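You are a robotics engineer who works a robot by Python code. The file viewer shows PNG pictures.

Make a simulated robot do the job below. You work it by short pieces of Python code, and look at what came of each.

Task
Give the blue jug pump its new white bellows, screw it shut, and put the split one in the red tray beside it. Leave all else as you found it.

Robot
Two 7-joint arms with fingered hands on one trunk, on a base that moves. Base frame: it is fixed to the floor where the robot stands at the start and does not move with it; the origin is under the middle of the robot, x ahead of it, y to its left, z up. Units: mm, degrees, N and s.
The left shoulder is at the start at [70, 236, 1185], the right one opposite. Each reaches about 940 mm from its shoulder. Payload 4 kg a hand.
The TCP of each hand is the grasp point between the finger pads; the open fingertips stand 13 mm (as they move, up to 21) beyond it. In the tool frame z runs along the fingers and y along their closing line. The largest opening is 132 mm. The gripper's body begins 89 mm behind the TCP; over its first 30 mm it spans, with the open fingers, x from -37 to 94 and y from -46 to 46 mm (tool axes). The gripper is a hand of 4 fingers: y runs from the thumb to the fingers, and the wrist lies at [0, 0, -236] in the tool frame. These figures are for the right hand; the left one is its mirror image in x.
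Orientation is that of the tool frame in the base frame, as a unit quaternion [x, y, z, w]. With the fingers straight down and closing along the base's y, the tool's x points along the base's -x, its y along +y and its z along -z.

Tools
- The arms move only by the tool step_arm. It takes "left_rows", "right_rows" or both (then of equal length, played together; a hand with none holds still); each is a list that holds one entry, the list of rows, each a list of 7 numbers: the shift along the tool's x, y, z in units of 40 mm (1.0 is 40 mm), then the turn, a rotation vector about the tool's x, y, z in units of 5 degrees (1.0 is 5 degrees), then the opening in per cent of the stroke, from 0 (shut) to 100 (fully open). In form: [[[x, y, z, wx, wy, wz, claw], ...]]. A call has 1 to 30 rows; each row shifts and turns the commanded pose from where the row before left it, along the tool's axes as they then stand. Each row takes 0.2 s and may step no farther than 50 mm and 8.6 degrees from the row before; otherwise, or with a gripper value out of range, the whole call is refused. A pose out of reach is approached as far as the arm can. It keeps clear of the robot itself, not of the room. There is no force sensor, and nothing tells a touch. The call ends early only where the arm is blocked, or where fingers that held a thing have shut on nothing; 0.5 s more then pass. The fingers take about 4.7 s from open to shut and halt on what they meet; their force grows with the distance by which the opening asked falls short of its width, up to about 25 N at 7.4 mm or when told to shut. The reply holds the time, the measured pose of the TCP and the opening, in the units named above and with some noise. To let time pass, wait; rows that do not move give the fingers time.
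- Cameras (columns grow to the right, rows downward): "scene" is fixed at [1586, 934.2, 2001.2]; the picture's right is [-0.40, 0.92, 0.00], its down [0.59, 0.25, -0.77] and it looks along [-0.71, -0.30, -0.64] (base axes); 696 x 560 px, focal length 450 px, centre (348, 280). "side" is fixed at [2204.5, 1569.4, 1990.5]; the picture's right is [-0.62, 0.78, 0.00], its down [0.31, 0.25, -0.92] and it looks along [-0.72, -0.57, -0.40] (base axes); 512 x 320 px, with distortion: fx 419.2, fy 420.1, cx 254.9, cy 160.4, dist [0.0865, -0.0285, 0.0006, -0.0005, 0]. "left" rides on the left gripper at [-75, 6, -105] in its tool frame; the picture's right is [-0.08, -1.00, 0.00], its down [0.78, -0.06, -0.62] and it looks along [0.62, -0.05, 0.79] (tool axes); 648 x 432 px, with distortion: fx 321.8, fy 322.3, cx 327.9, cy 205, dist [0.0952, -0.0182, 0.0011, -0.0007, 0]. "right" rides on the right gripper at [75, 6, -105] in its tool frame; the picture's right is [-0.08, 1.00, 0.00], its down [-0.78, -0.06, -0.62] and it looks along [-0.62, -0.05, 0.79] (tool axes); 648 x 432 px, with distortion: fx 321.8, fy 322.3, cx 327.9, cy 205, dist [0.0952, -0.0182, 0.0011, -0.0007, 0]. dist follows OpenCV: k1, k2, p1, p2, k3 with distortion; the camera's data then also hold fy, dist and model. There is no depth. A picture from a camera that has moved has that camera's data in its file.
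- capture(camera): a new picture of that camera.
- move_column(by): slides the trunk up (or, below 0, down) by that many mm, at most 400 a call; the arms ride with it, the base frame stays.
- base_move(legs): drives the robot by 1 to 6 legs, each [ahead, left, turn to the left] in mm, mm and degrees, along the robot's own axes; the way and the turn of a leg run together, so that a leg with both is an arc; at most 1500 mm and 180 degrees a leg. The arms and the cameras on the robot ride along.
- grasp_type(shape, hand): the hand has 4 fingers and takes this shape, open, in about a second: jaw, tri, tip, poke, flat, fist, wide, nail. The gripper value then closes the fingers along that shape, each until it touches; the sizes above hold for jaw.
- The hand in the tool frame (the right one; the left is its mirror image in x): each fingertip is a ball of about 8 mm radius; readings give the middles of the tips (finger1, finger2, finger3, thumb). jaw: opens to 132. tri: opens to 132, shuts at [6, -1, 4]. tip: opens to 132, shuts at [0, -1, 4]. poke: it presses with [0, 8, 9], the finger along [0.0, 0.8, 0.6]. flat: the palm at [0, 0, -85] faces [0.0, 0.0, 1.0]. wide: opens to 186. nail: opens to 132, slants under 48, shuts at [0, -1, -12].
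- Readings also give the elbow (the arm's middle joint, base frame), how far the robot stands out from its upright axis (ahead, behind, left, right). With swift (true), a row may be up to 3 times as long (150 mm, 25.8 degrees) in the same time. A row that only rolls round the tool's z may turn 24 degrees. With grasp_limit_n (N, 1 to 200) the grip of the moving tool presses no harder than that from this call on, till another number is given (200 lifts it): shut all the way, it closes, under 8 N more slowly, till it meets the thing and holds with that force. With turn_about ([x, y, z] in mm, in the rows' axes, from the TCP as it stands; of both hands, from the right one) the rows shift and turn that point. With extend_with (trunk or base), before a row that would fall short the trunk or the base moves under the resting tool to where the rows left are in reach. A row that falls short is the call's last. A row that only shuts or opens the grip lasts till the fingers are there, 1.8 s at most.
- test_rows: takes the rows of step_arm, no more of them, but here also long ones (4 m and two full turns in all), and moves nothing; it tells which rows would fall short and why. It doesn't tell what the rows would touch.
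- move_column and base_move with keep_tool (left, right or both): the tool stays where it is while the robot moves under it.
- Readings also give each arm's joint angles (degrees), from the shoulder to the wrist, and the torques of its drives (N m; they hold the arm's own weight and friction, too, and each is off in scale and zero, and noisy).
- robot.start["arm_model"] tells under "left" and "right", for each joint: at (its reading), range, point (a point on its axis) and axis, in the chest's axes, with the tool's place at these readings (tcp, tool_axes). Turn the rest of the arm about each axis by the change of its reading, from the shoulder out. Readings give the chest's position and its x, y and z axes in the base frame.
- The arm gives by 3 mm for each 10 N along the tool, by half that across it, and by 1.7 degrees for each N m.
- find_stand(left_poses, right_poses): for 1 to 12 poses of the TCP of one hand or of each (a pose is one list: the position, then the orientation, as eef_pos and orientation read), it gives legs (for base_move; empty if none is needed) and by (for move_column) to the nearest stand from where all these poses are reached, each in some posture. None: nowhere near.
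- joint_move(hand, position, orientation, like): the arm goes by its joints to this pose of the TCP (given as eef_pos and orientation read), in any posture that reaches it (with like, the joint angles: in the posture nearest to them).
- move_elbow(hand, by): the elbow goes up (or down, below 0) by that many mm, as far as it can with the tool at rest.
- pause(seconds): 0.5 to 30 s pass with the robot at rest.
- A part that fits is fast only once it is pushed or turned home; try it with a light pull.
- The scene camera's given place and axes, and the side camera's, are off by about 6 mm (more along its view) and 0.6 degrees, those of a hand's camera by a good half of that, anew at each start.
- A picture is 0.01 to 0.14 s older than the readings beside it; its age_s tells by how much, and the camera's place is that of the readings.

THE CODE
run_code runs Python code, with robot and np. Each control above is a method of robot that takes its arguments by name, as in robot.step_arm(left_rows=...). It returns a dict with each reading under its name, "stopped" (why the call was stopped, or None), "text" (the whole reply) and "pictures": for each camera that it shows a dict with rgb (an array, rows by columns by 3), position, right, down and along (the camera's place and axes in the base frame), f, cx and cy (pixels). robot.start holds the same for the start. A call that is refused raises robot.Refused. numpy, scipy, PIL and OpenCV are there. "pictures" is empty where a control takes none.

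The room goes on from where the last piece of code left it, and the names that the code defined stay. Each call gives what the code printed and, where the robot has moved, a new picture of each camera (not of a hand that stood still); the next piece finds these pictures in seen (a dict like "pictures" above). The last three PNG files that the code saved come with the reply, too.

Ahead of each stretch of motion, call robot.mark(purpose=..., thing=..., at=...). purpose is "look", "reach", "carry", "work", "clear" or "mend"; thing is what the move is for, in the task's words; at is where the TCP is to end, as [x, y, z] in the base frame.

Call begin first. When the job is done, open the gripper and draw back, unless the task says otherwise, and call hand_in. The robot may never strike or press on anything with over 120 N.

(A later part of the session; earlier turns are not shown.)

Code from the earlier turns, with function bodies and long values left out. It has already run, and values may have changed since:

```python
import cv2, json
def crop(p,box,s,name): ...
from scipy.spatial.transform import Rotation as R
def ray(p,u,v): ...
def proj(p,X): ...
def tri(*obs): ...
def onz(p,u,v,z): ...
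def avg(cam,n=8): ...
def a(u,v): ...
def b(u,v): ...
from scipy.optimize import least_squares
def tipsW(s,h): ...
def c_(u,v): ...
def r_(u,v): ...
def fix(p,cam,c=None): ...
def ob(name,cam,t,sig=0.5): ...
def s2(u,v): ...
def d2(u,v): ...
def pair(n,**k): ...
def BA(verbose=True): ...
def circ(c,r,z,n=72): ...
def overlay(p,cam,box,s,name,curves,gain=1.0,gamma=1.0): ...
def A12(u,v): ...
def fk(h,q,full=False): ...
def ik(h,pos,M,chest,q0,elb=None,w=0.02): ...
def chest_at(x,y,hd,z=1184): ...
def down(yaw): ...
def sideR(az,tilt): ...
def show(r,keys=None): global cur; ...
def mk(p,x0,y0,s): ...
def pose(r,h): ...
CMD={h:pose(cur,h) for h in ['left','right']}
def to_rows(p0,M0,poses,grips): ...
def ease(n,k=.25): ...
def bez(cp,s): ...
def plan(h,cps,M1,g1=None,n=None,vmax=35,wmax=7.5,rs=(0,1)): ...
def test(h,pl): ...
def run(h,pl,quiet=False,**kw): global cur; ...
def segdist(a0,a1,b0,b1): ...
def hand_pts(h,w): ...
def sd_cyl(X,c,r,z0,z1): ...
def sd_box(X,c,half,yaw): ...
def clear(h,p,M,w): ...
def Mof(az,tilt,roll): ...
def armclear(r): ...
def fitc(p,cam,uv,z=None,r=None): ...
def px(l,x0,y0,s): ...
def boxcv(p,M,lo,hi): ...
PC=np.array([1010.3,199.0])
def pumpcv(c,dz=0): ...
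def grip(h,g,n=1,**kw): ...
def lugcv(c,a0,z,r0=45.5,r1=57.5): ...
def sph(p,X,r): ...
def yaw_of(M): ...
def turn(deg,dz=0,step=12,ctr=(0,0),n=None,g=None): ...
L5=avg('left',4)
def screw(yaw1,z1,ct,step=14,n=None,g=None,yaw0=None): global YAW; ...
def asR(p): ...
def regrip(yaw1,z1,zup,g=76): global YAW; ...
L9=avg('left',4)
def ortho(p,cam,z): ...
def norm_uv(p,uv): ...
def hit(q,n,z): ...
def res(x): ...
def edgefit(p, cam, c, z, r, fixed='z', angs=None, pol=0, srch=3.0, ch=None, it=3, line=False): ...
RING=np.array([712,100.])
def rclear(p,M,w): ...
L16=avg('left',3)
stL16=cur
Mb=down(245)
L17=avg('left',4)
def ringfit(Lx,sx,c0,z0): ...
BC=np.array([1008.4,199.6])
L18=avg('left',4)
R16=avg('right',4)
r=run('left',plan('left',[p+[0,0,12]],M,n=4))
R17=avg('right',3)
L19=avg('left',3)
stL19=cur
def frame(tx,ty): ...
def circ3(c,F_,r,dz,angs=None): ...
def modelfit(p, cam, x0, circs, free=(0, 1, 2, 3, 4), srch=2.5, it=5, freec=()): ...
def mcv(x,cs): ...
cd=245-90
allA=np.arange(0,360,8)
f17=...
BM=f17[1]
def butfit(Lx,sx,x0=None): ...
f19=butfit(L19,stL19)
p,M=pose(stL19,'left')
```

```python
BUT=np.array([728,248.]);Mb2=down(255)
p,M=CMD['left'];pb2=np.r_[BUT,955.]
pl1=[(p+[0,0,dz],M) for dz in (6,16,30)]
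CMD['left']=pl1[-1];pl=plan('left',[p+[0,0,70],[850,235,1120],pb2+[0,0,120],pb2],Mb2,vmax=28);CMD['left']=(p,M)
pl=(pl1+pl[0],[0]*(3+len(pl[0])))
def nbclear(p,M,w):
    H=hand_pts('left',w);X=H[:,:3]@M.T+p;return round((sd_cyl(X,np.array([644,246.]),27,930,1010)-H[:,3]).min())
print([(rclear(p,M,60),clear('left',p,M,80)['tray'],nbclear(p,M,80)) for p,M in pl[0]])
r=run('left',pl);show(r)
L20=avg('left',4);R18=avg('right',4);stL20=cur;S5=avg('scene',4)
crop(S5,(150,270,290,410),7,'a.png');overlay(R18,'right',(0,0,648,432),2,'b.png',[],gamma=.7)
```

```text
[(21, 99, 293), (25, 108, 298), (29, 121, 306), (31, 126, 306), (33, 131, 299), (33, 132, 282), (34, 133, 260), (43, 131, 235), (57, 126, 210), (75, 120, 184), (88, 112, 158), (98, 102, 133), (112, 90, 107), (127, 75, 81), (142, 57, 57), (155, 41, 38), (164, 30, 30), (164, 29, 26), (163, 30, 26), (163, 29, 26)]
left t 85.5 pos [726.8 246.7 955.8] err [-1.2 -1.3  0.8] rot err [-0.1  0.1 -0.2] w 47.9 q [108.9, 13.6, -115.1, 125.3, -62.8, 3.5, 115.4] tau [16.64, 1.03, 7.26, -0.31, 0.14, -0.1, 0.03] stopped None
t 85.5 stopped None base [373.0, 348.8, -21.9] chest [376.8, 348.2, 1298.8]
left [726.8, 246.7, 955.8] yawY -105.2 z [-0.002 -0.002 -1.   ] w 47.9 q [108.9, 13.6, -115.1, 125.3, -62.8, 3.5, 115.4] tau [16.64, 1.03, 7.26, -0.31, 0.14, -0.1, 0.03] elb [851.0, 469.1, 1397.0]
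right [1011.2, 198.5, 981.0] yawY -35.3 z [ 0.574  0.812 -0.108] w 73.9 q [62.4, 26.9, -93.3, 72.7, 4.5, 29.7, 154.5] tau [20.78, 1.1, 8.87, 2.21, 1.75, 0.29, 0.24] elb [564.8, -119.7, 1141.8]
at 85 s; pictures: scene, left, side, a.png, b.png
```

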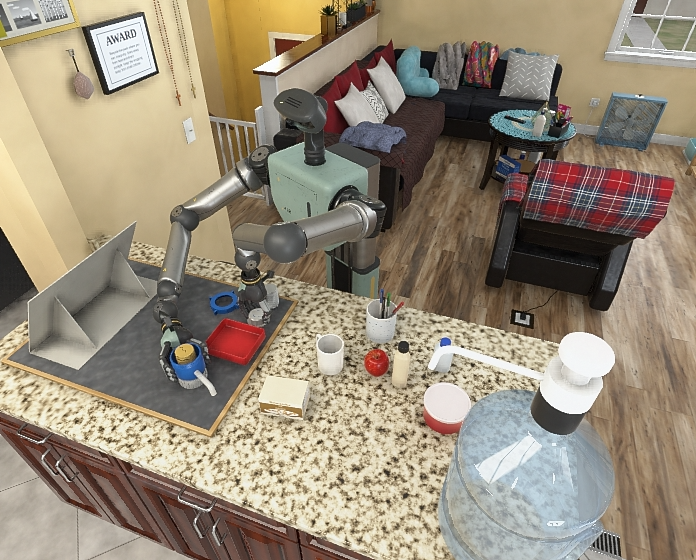

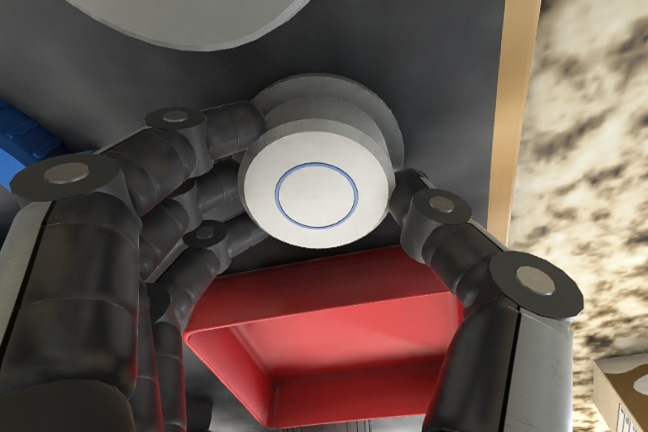

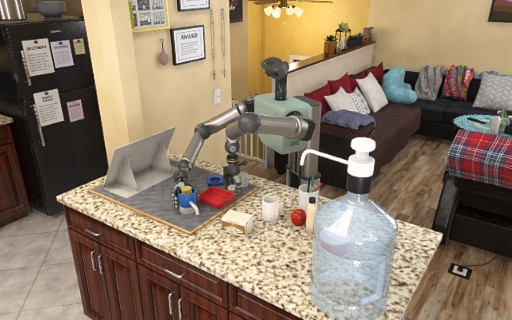

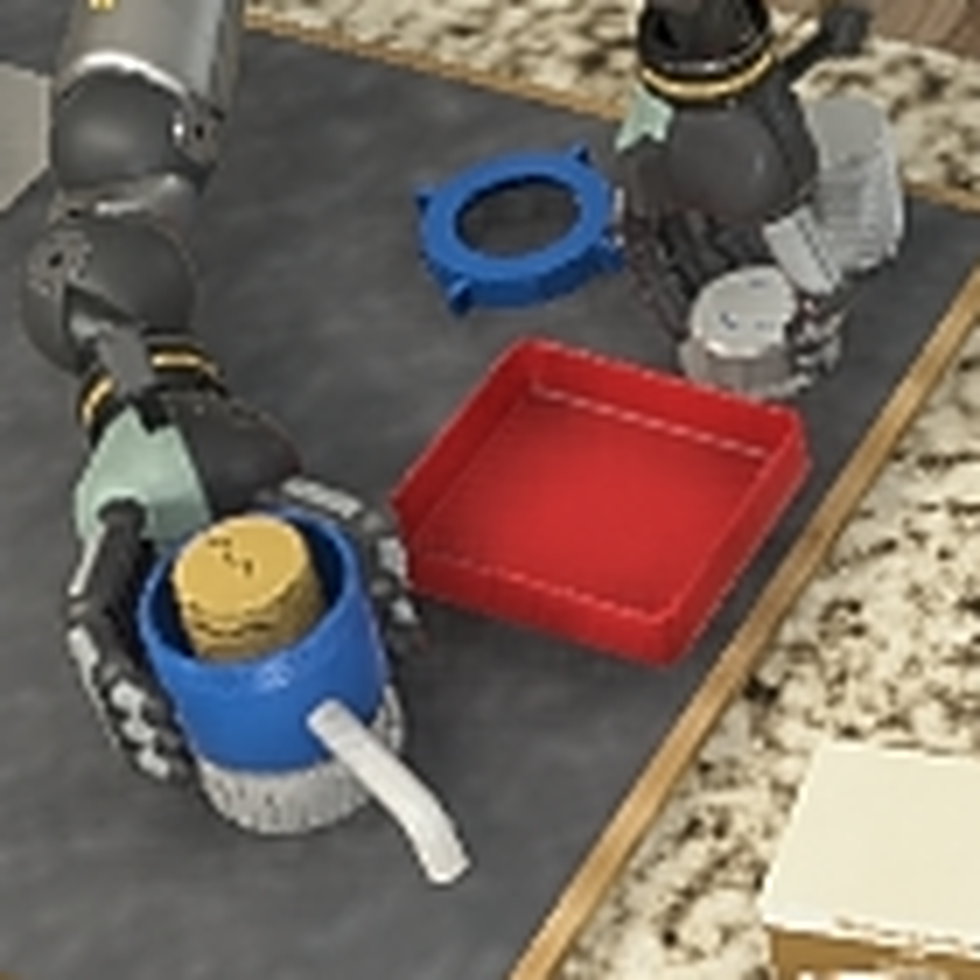

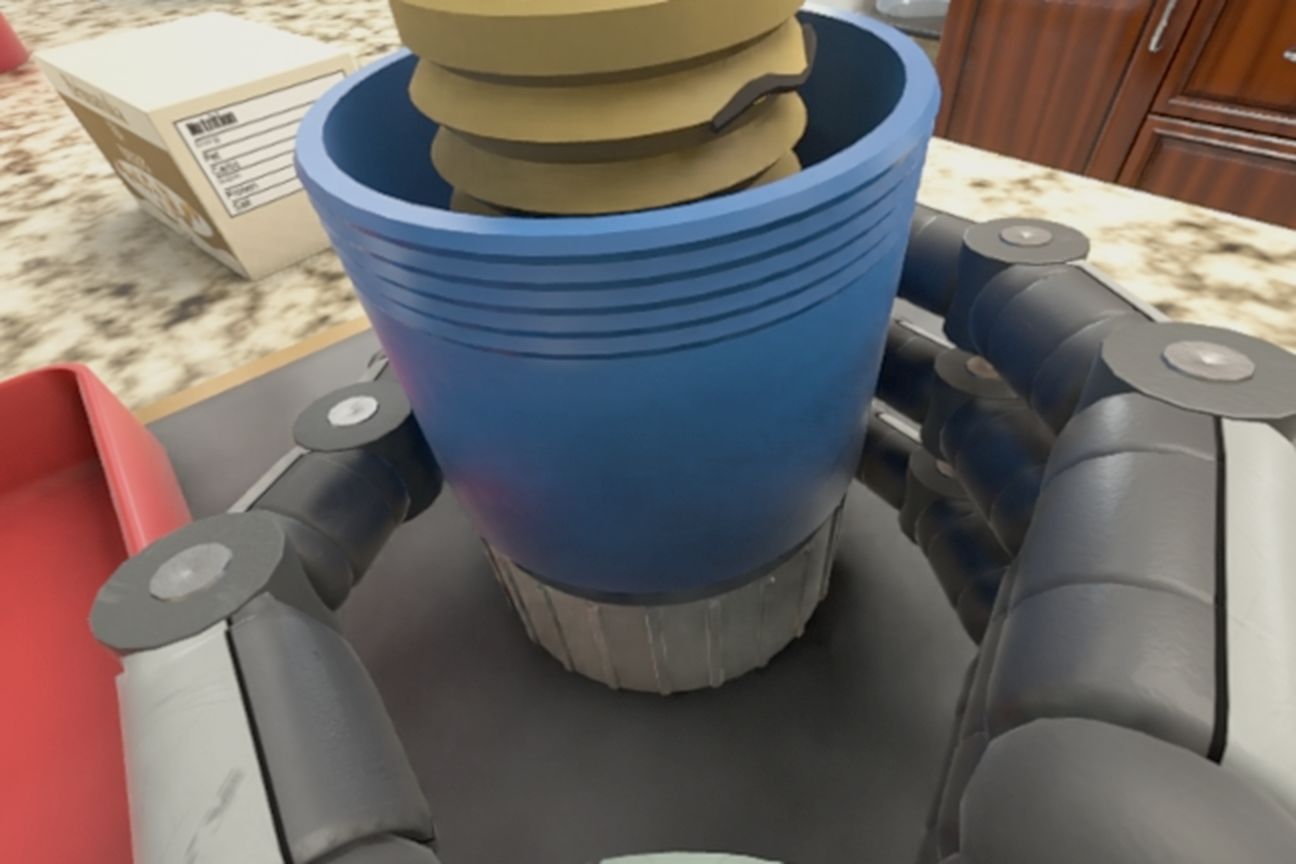

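```python
p,M=CMD['left'];p=p-[0,0,1];BUTSET=(p.copy(),M.copy())
robot.mark(purpose='clear',thing='white button of the pump',at=(p+[0,0,40]).round().tolist())
r=run('left',([(p,M)]*2,[0,58]))
L21=avg('left',3);stL21=cur
f21=butfit(L21,stL21);print('button on mat',f21[0],pose(cur,'left')[1].T@(f21[0][:3]-pose(cur,'left')[0]),r['left_fingertips'])
robot.mark(purpose='reach',thing='split bellows',at=[1008,199,1052])
Mo=down(245);po=np.r_[BC,1080]+[1,.3,0]
pl=plan('left',[p+[0,0,130],[860,230,1150],po+[0,0,60],po],Mo,vmax=30,rs=(.15,.9))
pl=(pl[0],[58]*4+[52]*(len(pl[0])-4))
r=run('left',pl)
L22=avg('left',4);stL22=cur
cd=155
fb=modelfit(L22,'left',[*BC,1036,0,0],[[38.3,0,cd+np.arange(-120,121,5),'e']],free=(0,1),freec=[(0,0)],srch=2.5);print('rim',fb)
fo=modelfit(L22,'left',[*BC,1054,0,0],[[24,0,allA,'e']],free=(0,1),freec=[(0,0)],srch=3);print('old',fo)
overlay(L22,'left',(200,10,450,230),5,'a.png',mcv(fb[0],fb[1])+mcv(fo[0],fo[1]),gamma=.7)
```

```text
left t 87.0 pos [726.1 247.6 954.6] err [-1.9 -0.4  0.6] rot err [-0.1  0.1 -0.2] w 76.7 q [108.8, 13.7, -115.2, 125.4, -62.8, 3.3, 115.4] tau [16.65, 0.95, 7.82, -0.75, 0.06, 0.02, -0.01] stopped None
button on mat [ 7.2725e+02  2.4850e+02  9.6006e+02 -1.6000e-01  1.4000e-01] [ 0.86493828 -1.15736402 -5.46410929] [[-23.1, 46.2, 4.6], [-0.1, 46.1, 5.1], [22.6, 45.8, 4.8], [-0.1, -49.0, 3.1]]
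left t 90.9 pos [1006.1  199.5 1080.4] err [-3.3 -0.4  0.4] rot err [0.4 0.  0. ] w 68.1 q [118.3, 5.9, -129.8, 67.6, -66.8, 39.4, 56.9] tau [22.89, 1.77, 6.11, -4.85, 0.11, -0.03, 0.13] stopped None
rim (array([1008.41,  199.27, 1036.  ,    0.  ,    0.  ]), [(38.01, 0.0)], 0.06)
old (array([1005.97,  199.3 , 1054.  ,    0.  ,    0.  ]), [(24.37, 0.0)], 0.07)
at 91 s; pictures: scene, left, side, a.png
```

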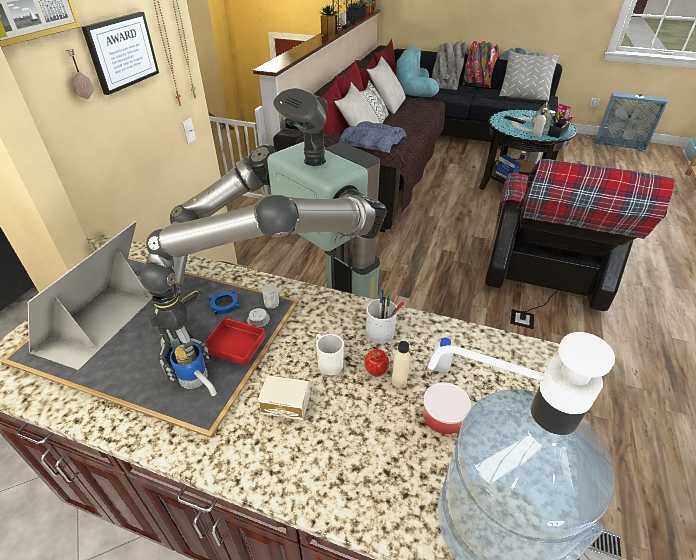

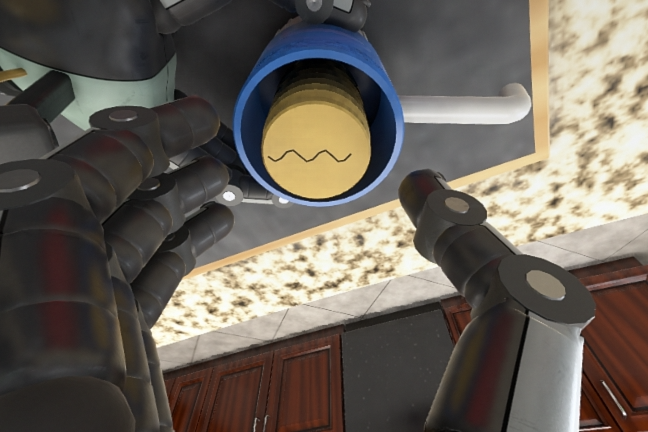

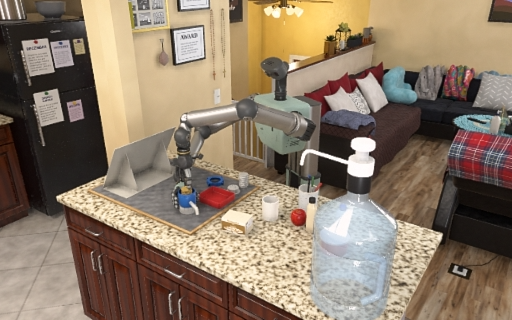

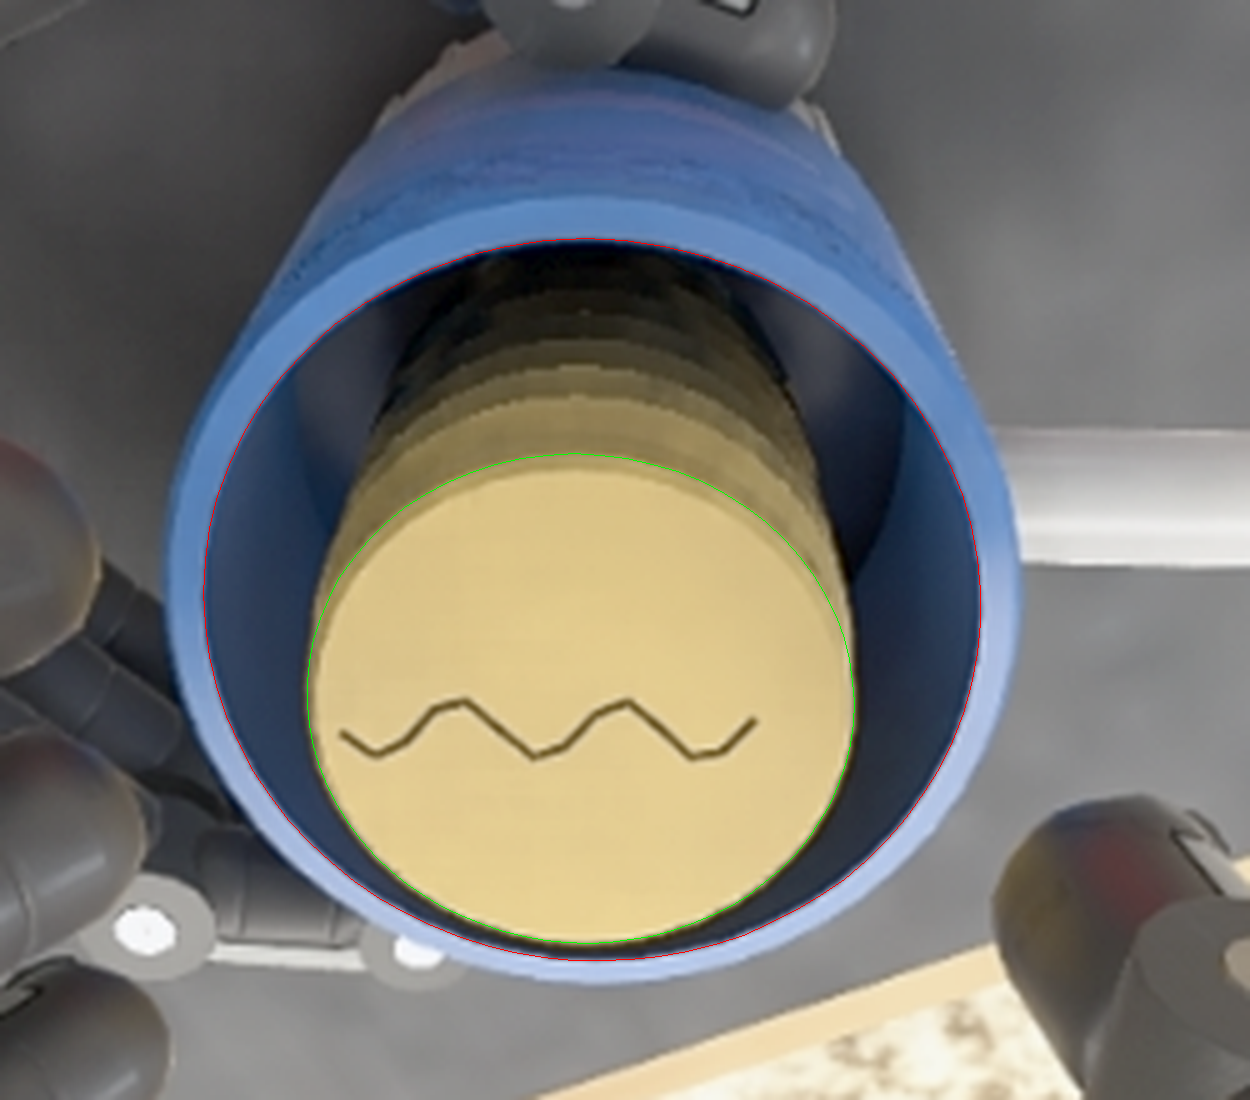

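```python
R18c=asR(R18)
fr=modelfit(R18c,'right',[1010,199.5,1035,0,0],[[38.0,0,235+np.r_[-120:-50:4,50:121:4,-40:41:4],'e']],free=(0,1,2),srch=2.5);print('rim R',fr)
RIMR=fr[0]
q=fix(R18c,'right')
def zat(q,u,v,c,r):
    o,d=ray(q,u,v);a_=d[:2]@d[:2];b_=2*d[:2]@(o[:2]-c[:2]);c_=(o[:2]-c[:2])@(o[:2]-c[:2])-r*r;t=(-b_-np.sqrt(b_*b_-4*a_*c_))/2/a_;return (o+d*t).round(1)
print([zat(q,295,v/2,RIMR+[-1.2,-.8,0,0,0],rr)[2] for v,rr in [(11,24.3),(74,24.3),(142,25.5),(212,25.5)]])
r=run('left',plan('left',[[1008.3,199.0,1050.3]],Mo,g1=48,n=4))
r=grip('left',0);print(r['left_fingertips'])
L23=avg('left',4);R19=avg('right',4);stL23=cur;OLDPOSE=CMD['left']
overlay(R19,'right',(100,0,520,220),3,'b.png',[],gamma=.7);show(r)
```

```text
rim R (array([1009.26,  198.94, 1035.08,    0.  ,    0.  ]), [(38.0, 0.0)], 0.08)
[np.float64(1049.0), np.float64(1043.8), np.float64(1037.7), np.float64(1029.9)]
left t 91.9 pos [1007.3  199.  1051.5] err [-1.   0.   1.2] rot err [0.4 0.  0. ] w 63.0 q [115.4, 6.3, -129.5, 67.8, -65.3, 36.6, 57.8] tau [23.8, 1.85, 6.32, -4.61, 0.03, -0.05, 0.1] stopped None
left t 94.1 pos [1007.3  199.  1051.8] err [-1.   0.   1.5] rot err [0.4 0.  0. ] w 38.9 q [115.5, 6.3, -129.5, 67.8, -65.3, 36.6, 57.8] tau [22.81, 1.08, 6.13, -4.64, 0.01, -0.03, 0.06] stopped None
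[[-22.6, 21.0, 4.4], [-0.1, 31.0, 5.2], [22.2, 18.0, 4.2], [0.1, -31.7, 2.8]]
t 94.1 stopped None base [373.0, 348.8, -21.9] chest [377.4, 347.7, 1300.0]
left [1007.3, 199.0, 1051.8] yawY -115.0 z [-0.001  0.006 -1.   ] w 38.9 q [115.5, 6.3, -129.5, 67.8, -65.3, 36.6, 57.8] tau [22.81, 1.08, 6.13, -4.64, 0.01, -0.03, 0.06] elb [829.0, 433.7, 1430.0]
right [1011.2, 198.6, 981.0] yawY -35.3 z [ 0.574  0.812 -0.108] w 73.9 q [62.4, 26.9, -93.3, 72.8, 4.5, 29.6, 154.4] tau [21.0, 1.97, 8.81, 2.64, 1.69, 0.2, 0.27] elb [565.2, -123.7, 1148.6]
at 94 s; pictures: scene, left, side, b.png
```

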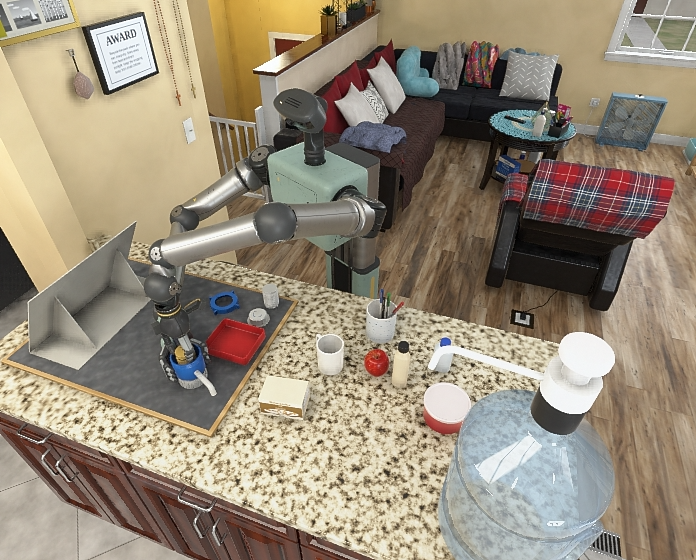

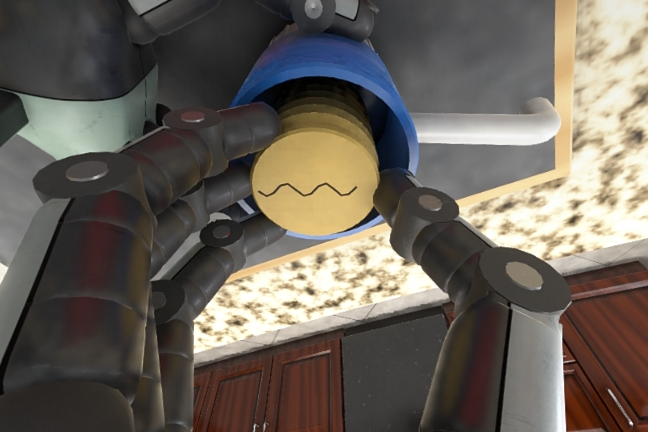

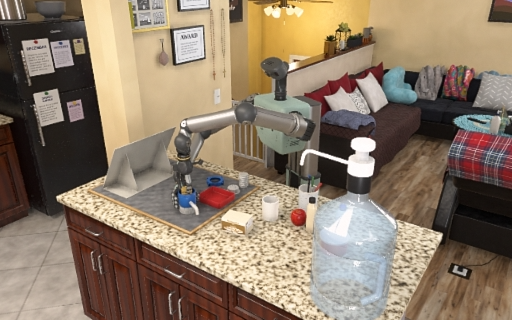

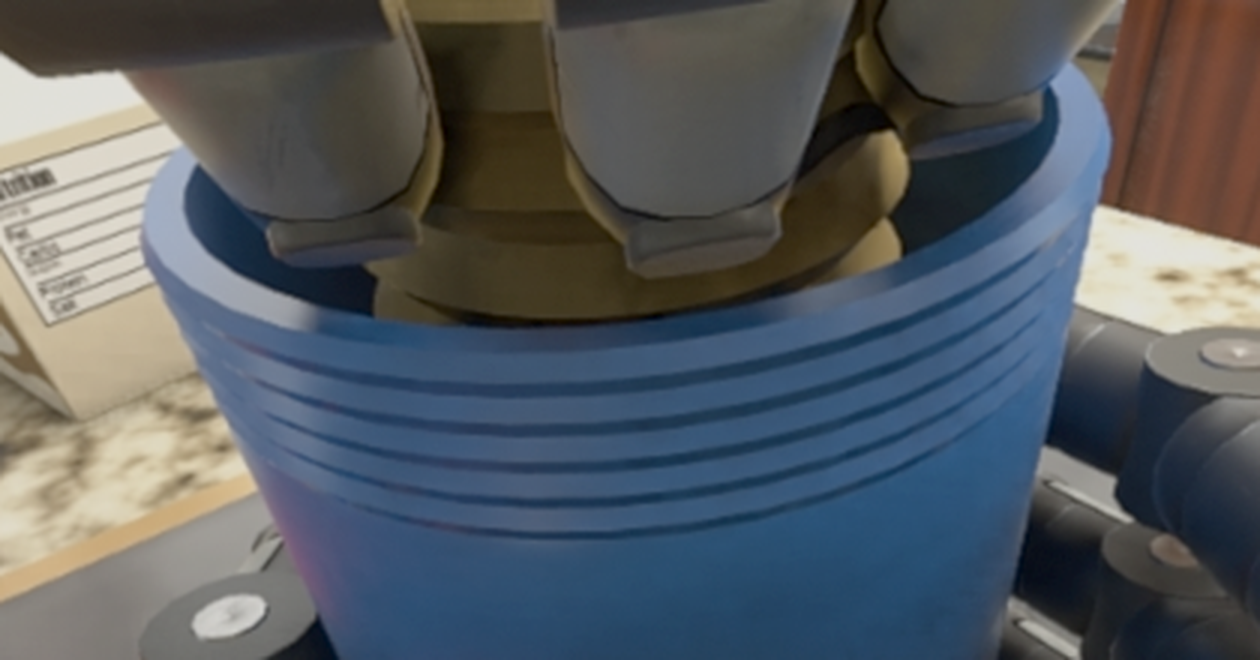

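```python
robot.mark(purpose='carry',thing='split bellows, to the red tray',at=[851,243,1010])
p,M=CMD['left']
r=run('left',plan('left',[p+[0,0,10]],M,n=4));print(r['left_fingertips'])
L24=avg('left',4);R20=avg('right',4);stL24=cur
overlay(R20,'right',(100,0,520,220),3,'b.png',[],gamma=.7);show(r)
for Lx,sx in [(L23,stL23),(L24,stL24)]:
    p,M=pose(sx,'left');fo=modelfit(Lx,'left',[*p[:2],p[2]-1,0,0],[[24.8,0,155+np.r_[-60:21:5,60:75:5,150:260:5],'e']],free=(0,1,2),srch=3);print(fo,M.T@(fo[0][:3]-p))
```

```text
left t 95.4 pos [1006.7  199.  1062.1] err [-1.6  0.   1.8] rot err [0.4 0.  0. ] w 38.0 q [116.3, 6.2, -129.3, 67.7, -66.0, 37.3, 57.4] tau [23.37, 0.93, 5.77, -5.09, -0.01, 0.13, 0.08] stopped None
[[-22.6, 21.0, 4.4], [-0.4, 30.0, 4.9], [22.9, 18.1, 5.3], [0.1, -31.7, 2.8]]
t 95.4 stopped None base [373.0, 348.8, -21.9] chest [377.4, 347.7, 1300.0]
left [1006.7, 199.0, 1062.1] yawY -115.0 z [-0.001  0.006 -1.   ] w 38.0 q [116.3, 6.2, -129.3, 67.7, -66.0, 37.3, 57.4] tau [23.37, 0.93, 5.77, -5.09, -0.01, 0.13, 0.08] elb [827.6, 435.9, 1435.6]
right [1011.2, 198.6, 981.0] yawY -35.2 z [ 0.573  0.812 -0.107] w 73.9 q [62.4, 26.9, -93.3, 72.8, 4.5, 29.6, 154.4] tau [20.92, 1.1, 8.77, 2.08, 1.73, 0.17, 0.26] elb [565.2, -123.7, 1148.6]
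(array([1007.67,  199.11, 1052.3 ,    0.  ,    0.  ]), [(24.8, 0.0)], 0.19) [ 0.28740836 -0.25856437 -0.49954069]
(array([1007.8 ,  198.46, 1059.81,    0.  ,    0.  ]), [(24.8, 0.0)], 0.15) [1.23257105 0.03784032 2.28583392]
at 95 s; pictures: scene, left, side, b.png
```

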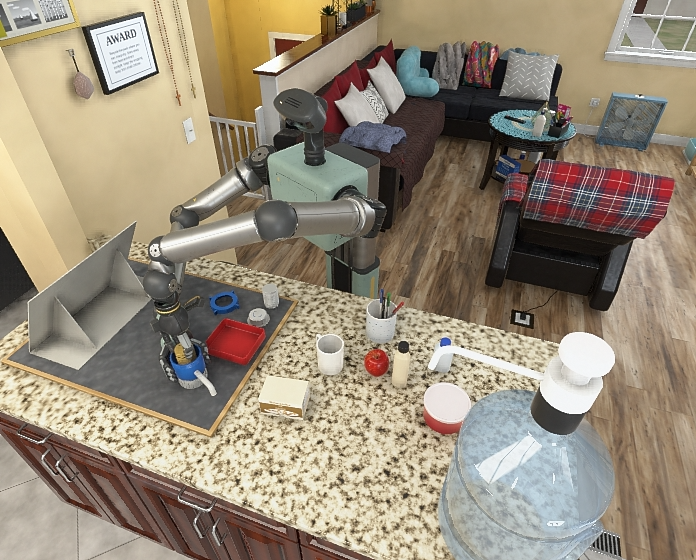

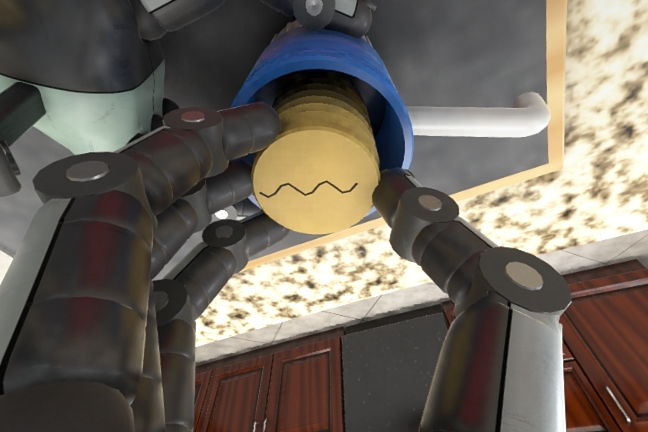

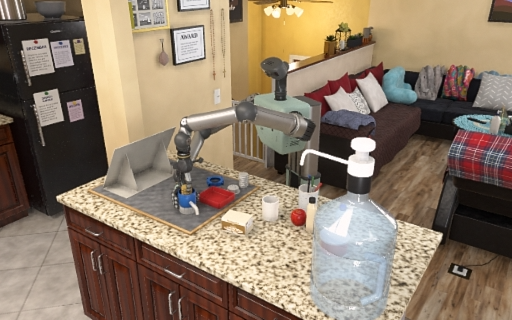

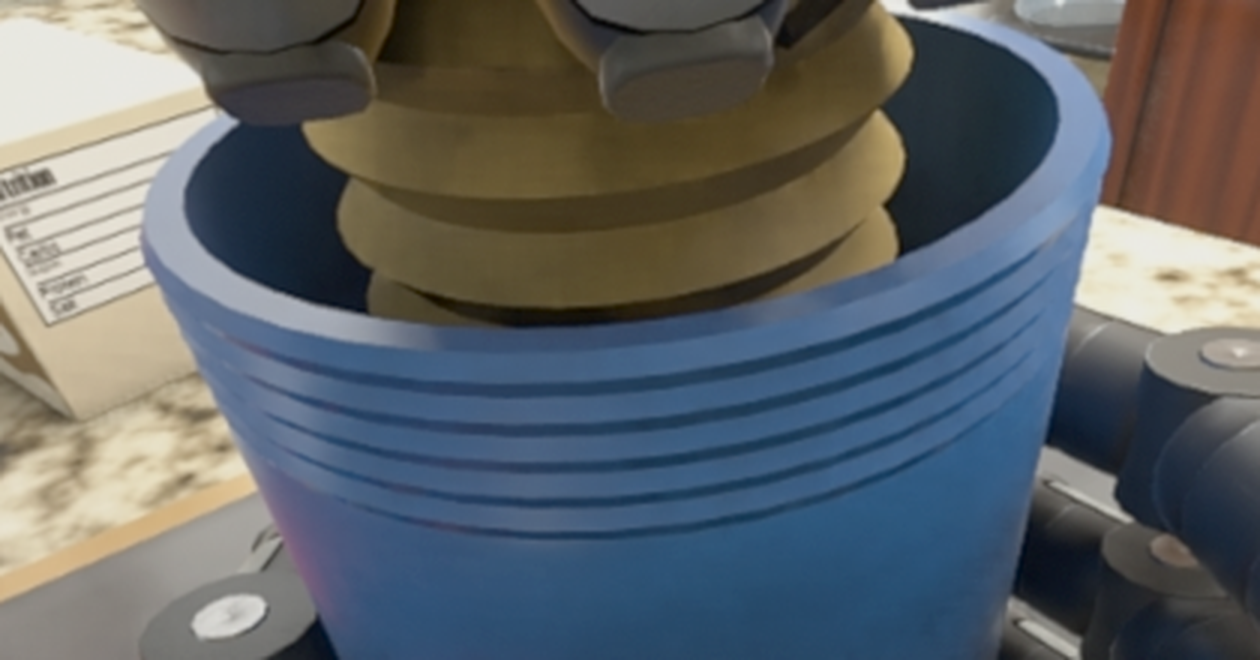

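```python
p,M=CMD['left']
r=run('left',plan('left',[p+[0,0,54]],M,n=6));print(r['left_fingertips'])
L25=avg('left',4);R21=avg('right',4);stL25=cur;S6=avg('scene',4)
overlay(R21,'right',(100,0,520,220),3,'b.png',[],gamma=.7)
crop(S6,(150,310,230,400),10,'a.png')
crop(np.hstack([x['rgb'][20:260,220:420] for x in (L23,L24,L25)]),(0,0,600,240),2.3,'c.png')
```

```text
left t 97.0 pos [1009.6  198.3 1114.8] err [ 1.3 -0.7  0.5] rot err [0.4 0.  0. ] w 38.3 q [120.9, 4.7, -129.7, 64.8, -70.2, 42.8, 53.8] tau [22.68, 1.04, 5.57, -5.56, -0.07, 0.12, 0.07] stopped None
[[-22.6, 21.0, 4.4], [-0.4, 30.0, 4.9], [22.9, 18.1, 5.3], [0.1, -31.7, 2.8]]
at 97 s; pictures: scene, left, side, b.png, a.png, c.png
```

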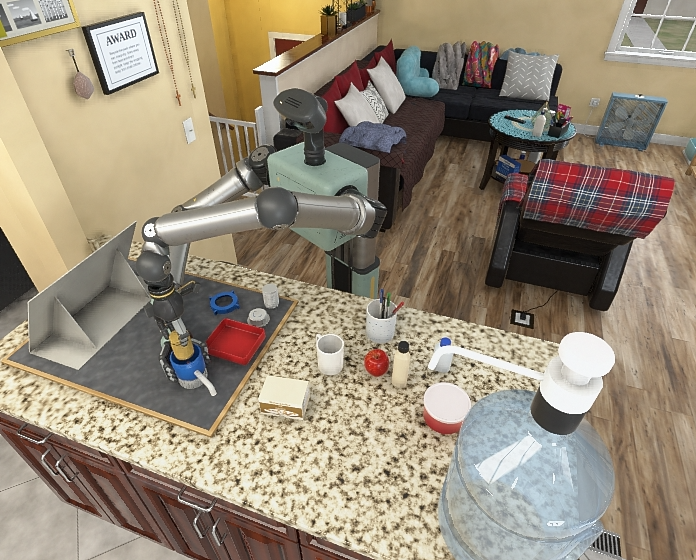

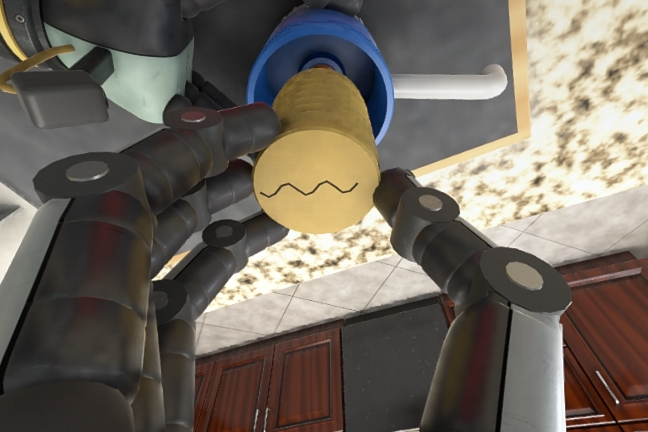

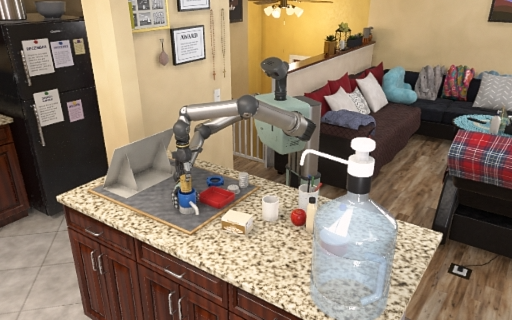

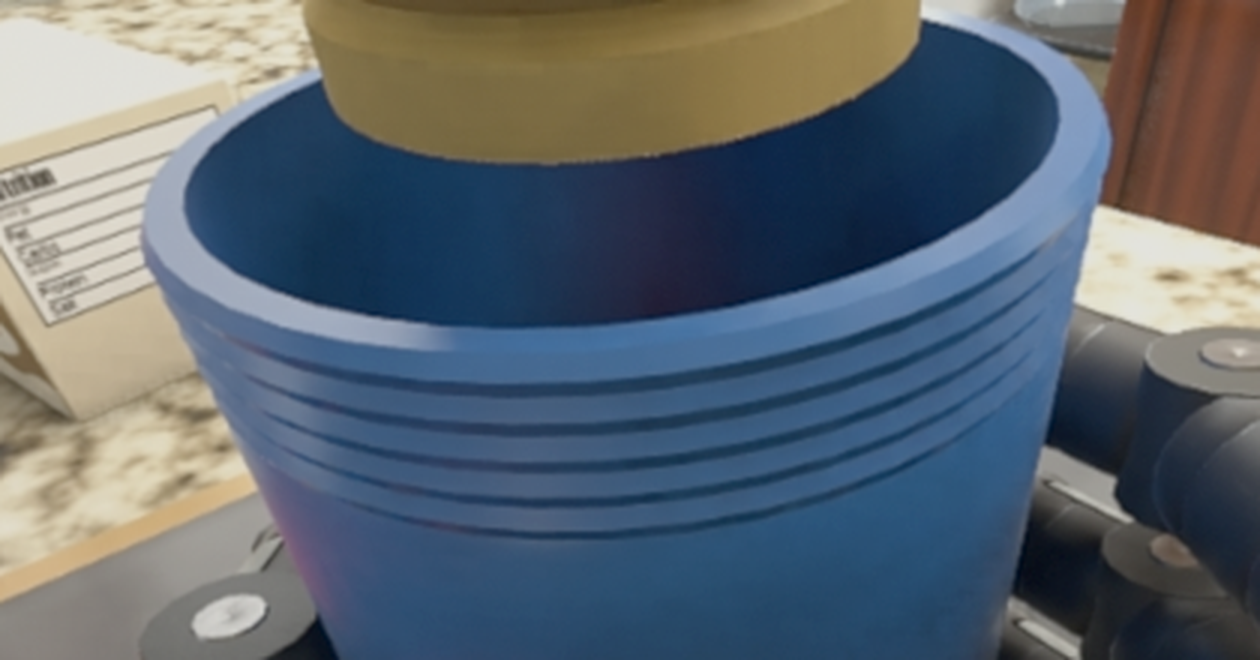

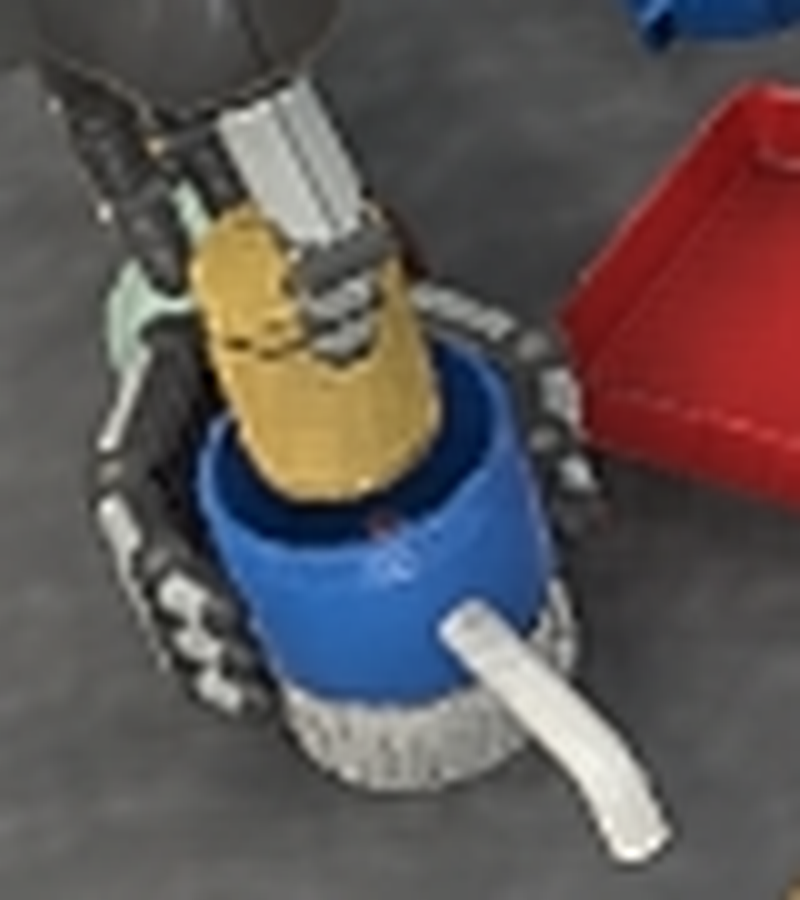

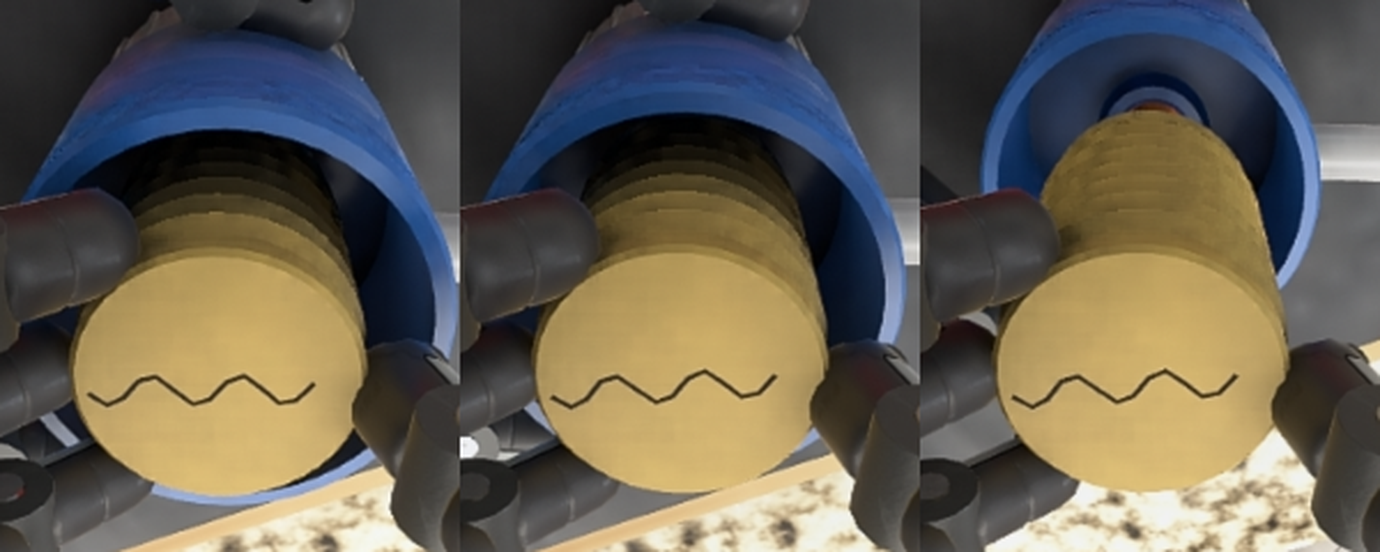

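```python
R21c=asR(R21)
for rr in [23,24,25]:
    ff=modelfit(R21c,'right',[1009.3,199,1040,0,0],[[rr,0,235+np.arange(-70,71,4),'e']],free=(0,1,2),srch=5,it=7);print(rr,ff)
fb=modelfit(L25,'left',[*BC,1036,0,0],[[38.0,0,155+np.arange(-80,121,5),'e']],free=(0,1,2),srch=2.5);print('rim',fb)
p,M=pose(stL25,'left')
fo=modelfit(L25,'left',[*p[:2],p[2]-2,0,0],[[24.5,0,155+np.r_[-50:60:5,150:250:5],'e'],[25.7,-58,155+np.r_[-50:51:5],'e']],srch=3);print('old',fo,M.T@(fo[0][:3]-p))
cc=fb[0]
overlay(L25,'left',(240,10,400,150),8,'a.png',mcv(fb[0],[(38,0),(38,-58),(17,-58),(14,-50)])+mcv(fo[0],fo[1]),gamma=.55)
L20f=fix(L20,'left');L9f=fix(L9,'left');L5f=fix(L5,'left')
print(tri((L20f,185,337),(L9f,363,323)))
print(onz(L9f,216,331,966),onz(L20f,268,428,966))
```

```text
23 (array([1005.86,  192.33, 1042.36,    0.  ,    0.  ]), [(23.0, 0.0)], 0.11)
24 (array([1007.89,  195.69, 1041.34,    0.  ,    0.  ]), [(24.0, 0.0)], 0.1)
25 (array([1009.85,  198.89, 1040.39,    0.  ,    0.  ]), [(25.0, 0.0)], 0.12)
rim (array([1007.56,  199.38, 1037.09,    0.  ,    0.  ]), [(38.0, 0.0)], 0.07)
old (array([1.00693e+03, 1.98890e+02, 1.11731e+03, 1.01000e+00, 2.07000e+00]), [(24.5, 0.0), (25.7, -58.0)], 0.17) [-2.67776933  0.57810935 -2.50448418]
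(array([796.8, 164.5, 967.3]), [np.float64(1.1), np.float64(1.1)])
[781.5 307.9 966. ] [920.3 172.7 966. ]
at 97 s; pictures: a.png
```

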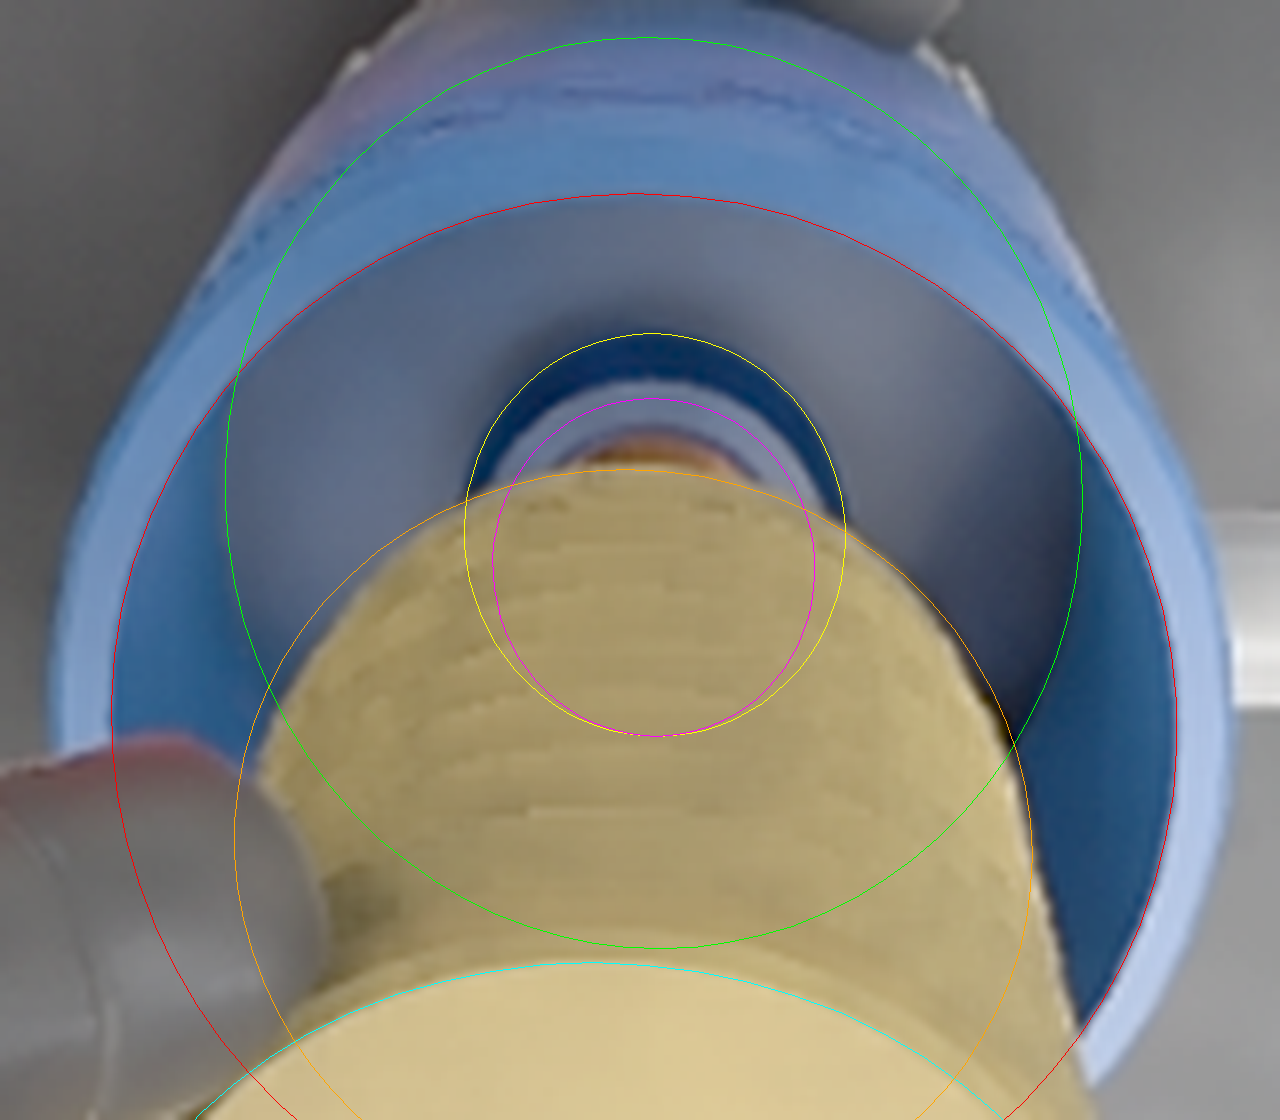

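```python
p,M=CMD['left'];OLDUP=(p.copy(),M.copy())
pt=np.array([853,250,1008.3]);Mt=down(250)
pl=plan('left',[p+[0,0,45],[900,235,1160],pt+[0,0,110],pt],Mt,vmax=22)
for pp,MM in pl[0]:
    ft=(pp+[0,0,-74])[None]
    print(pp.round(),rclear(pp,MM,60),round(float(sd_cyl(ft,PC,42+26,930,1036)[0])))
r=run('left',pl);show(r)
L26=avg('left',4);stL26=cur;R22=avg('right',4);S7=avg('scene',6)
crop(S7,(150,270,290,410),7,'a.png');overlay(R22,'right',(0,0,648,432),1.5,'b.png',[],gamma=.7)
```

```text
[1008.  199. 1120.] 43 10
[1003.  201. 1129.] 48 19
[ 991.  205. 1138.] 55 28
[ 973.  211. 1144.] 57 34
[ 954.  217. 1145.] 60 35
[ 934.  223. 1142.] 64 34
[ 916.  229. 1136.] 70 40
[ 899.  235. 1126.] 75 51
[ 884.  240. 1113.] 81 64
[ 873.  244. 1097.] 79 77
[ 864.  247. 1079.] 75 86
[ 858.  248. 1060.] 71 92
[ 855.  249. 1040.] 70 96
[ 853.  250. 1025.] 70 97
[ 853.  250. 1014.] 69 97
[ 853.  250. 1008.] 69 97
left t 100.6 pos [ 852.4  252.6 1008.7] err [-0.6  2.6  0.4] rot err [ 0.2  0.1 -0.1] w 37.8 q [116.2, 20.9, -119.2, 110.4, -63.8, 16.3, 88.9] tau [19.15, 0.57, 7.88, -1.92, 0.03, -0.08, 0.07] stopped None
t 100.6 stopped None base [373.0, 348.8, -21.9] chest [377.4, 347.9, 1299.4]
left [852.4, 252.6, 1008.7] yawY -110.1 z [-0.001  0.004 -1.   ] w 37.8 q [116.2, 20.9, -119.2, 110.4, -63.8, 16.3, 88.9] tau [19.15, 0.57, 7.88, -1.92, 0.03, -0.08, 0.07] elb [844.3, 518.5, 1434.5]
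right [1011.3, 198.6, 981.0] yawY -35.3 z [ 0.574  0.812 -0.108] w 73.9 q [62.3, 26.8, -93.3, 72.6, 4.5, 29.7, 154.4] tau [20.57, 1.01, 8.43, 2.28, 1.68, 0.28, 0.2] elb [567.7, -121.2, 1147.4]
at 101 s; pictures: scene, left, side, a.png, b.png
```

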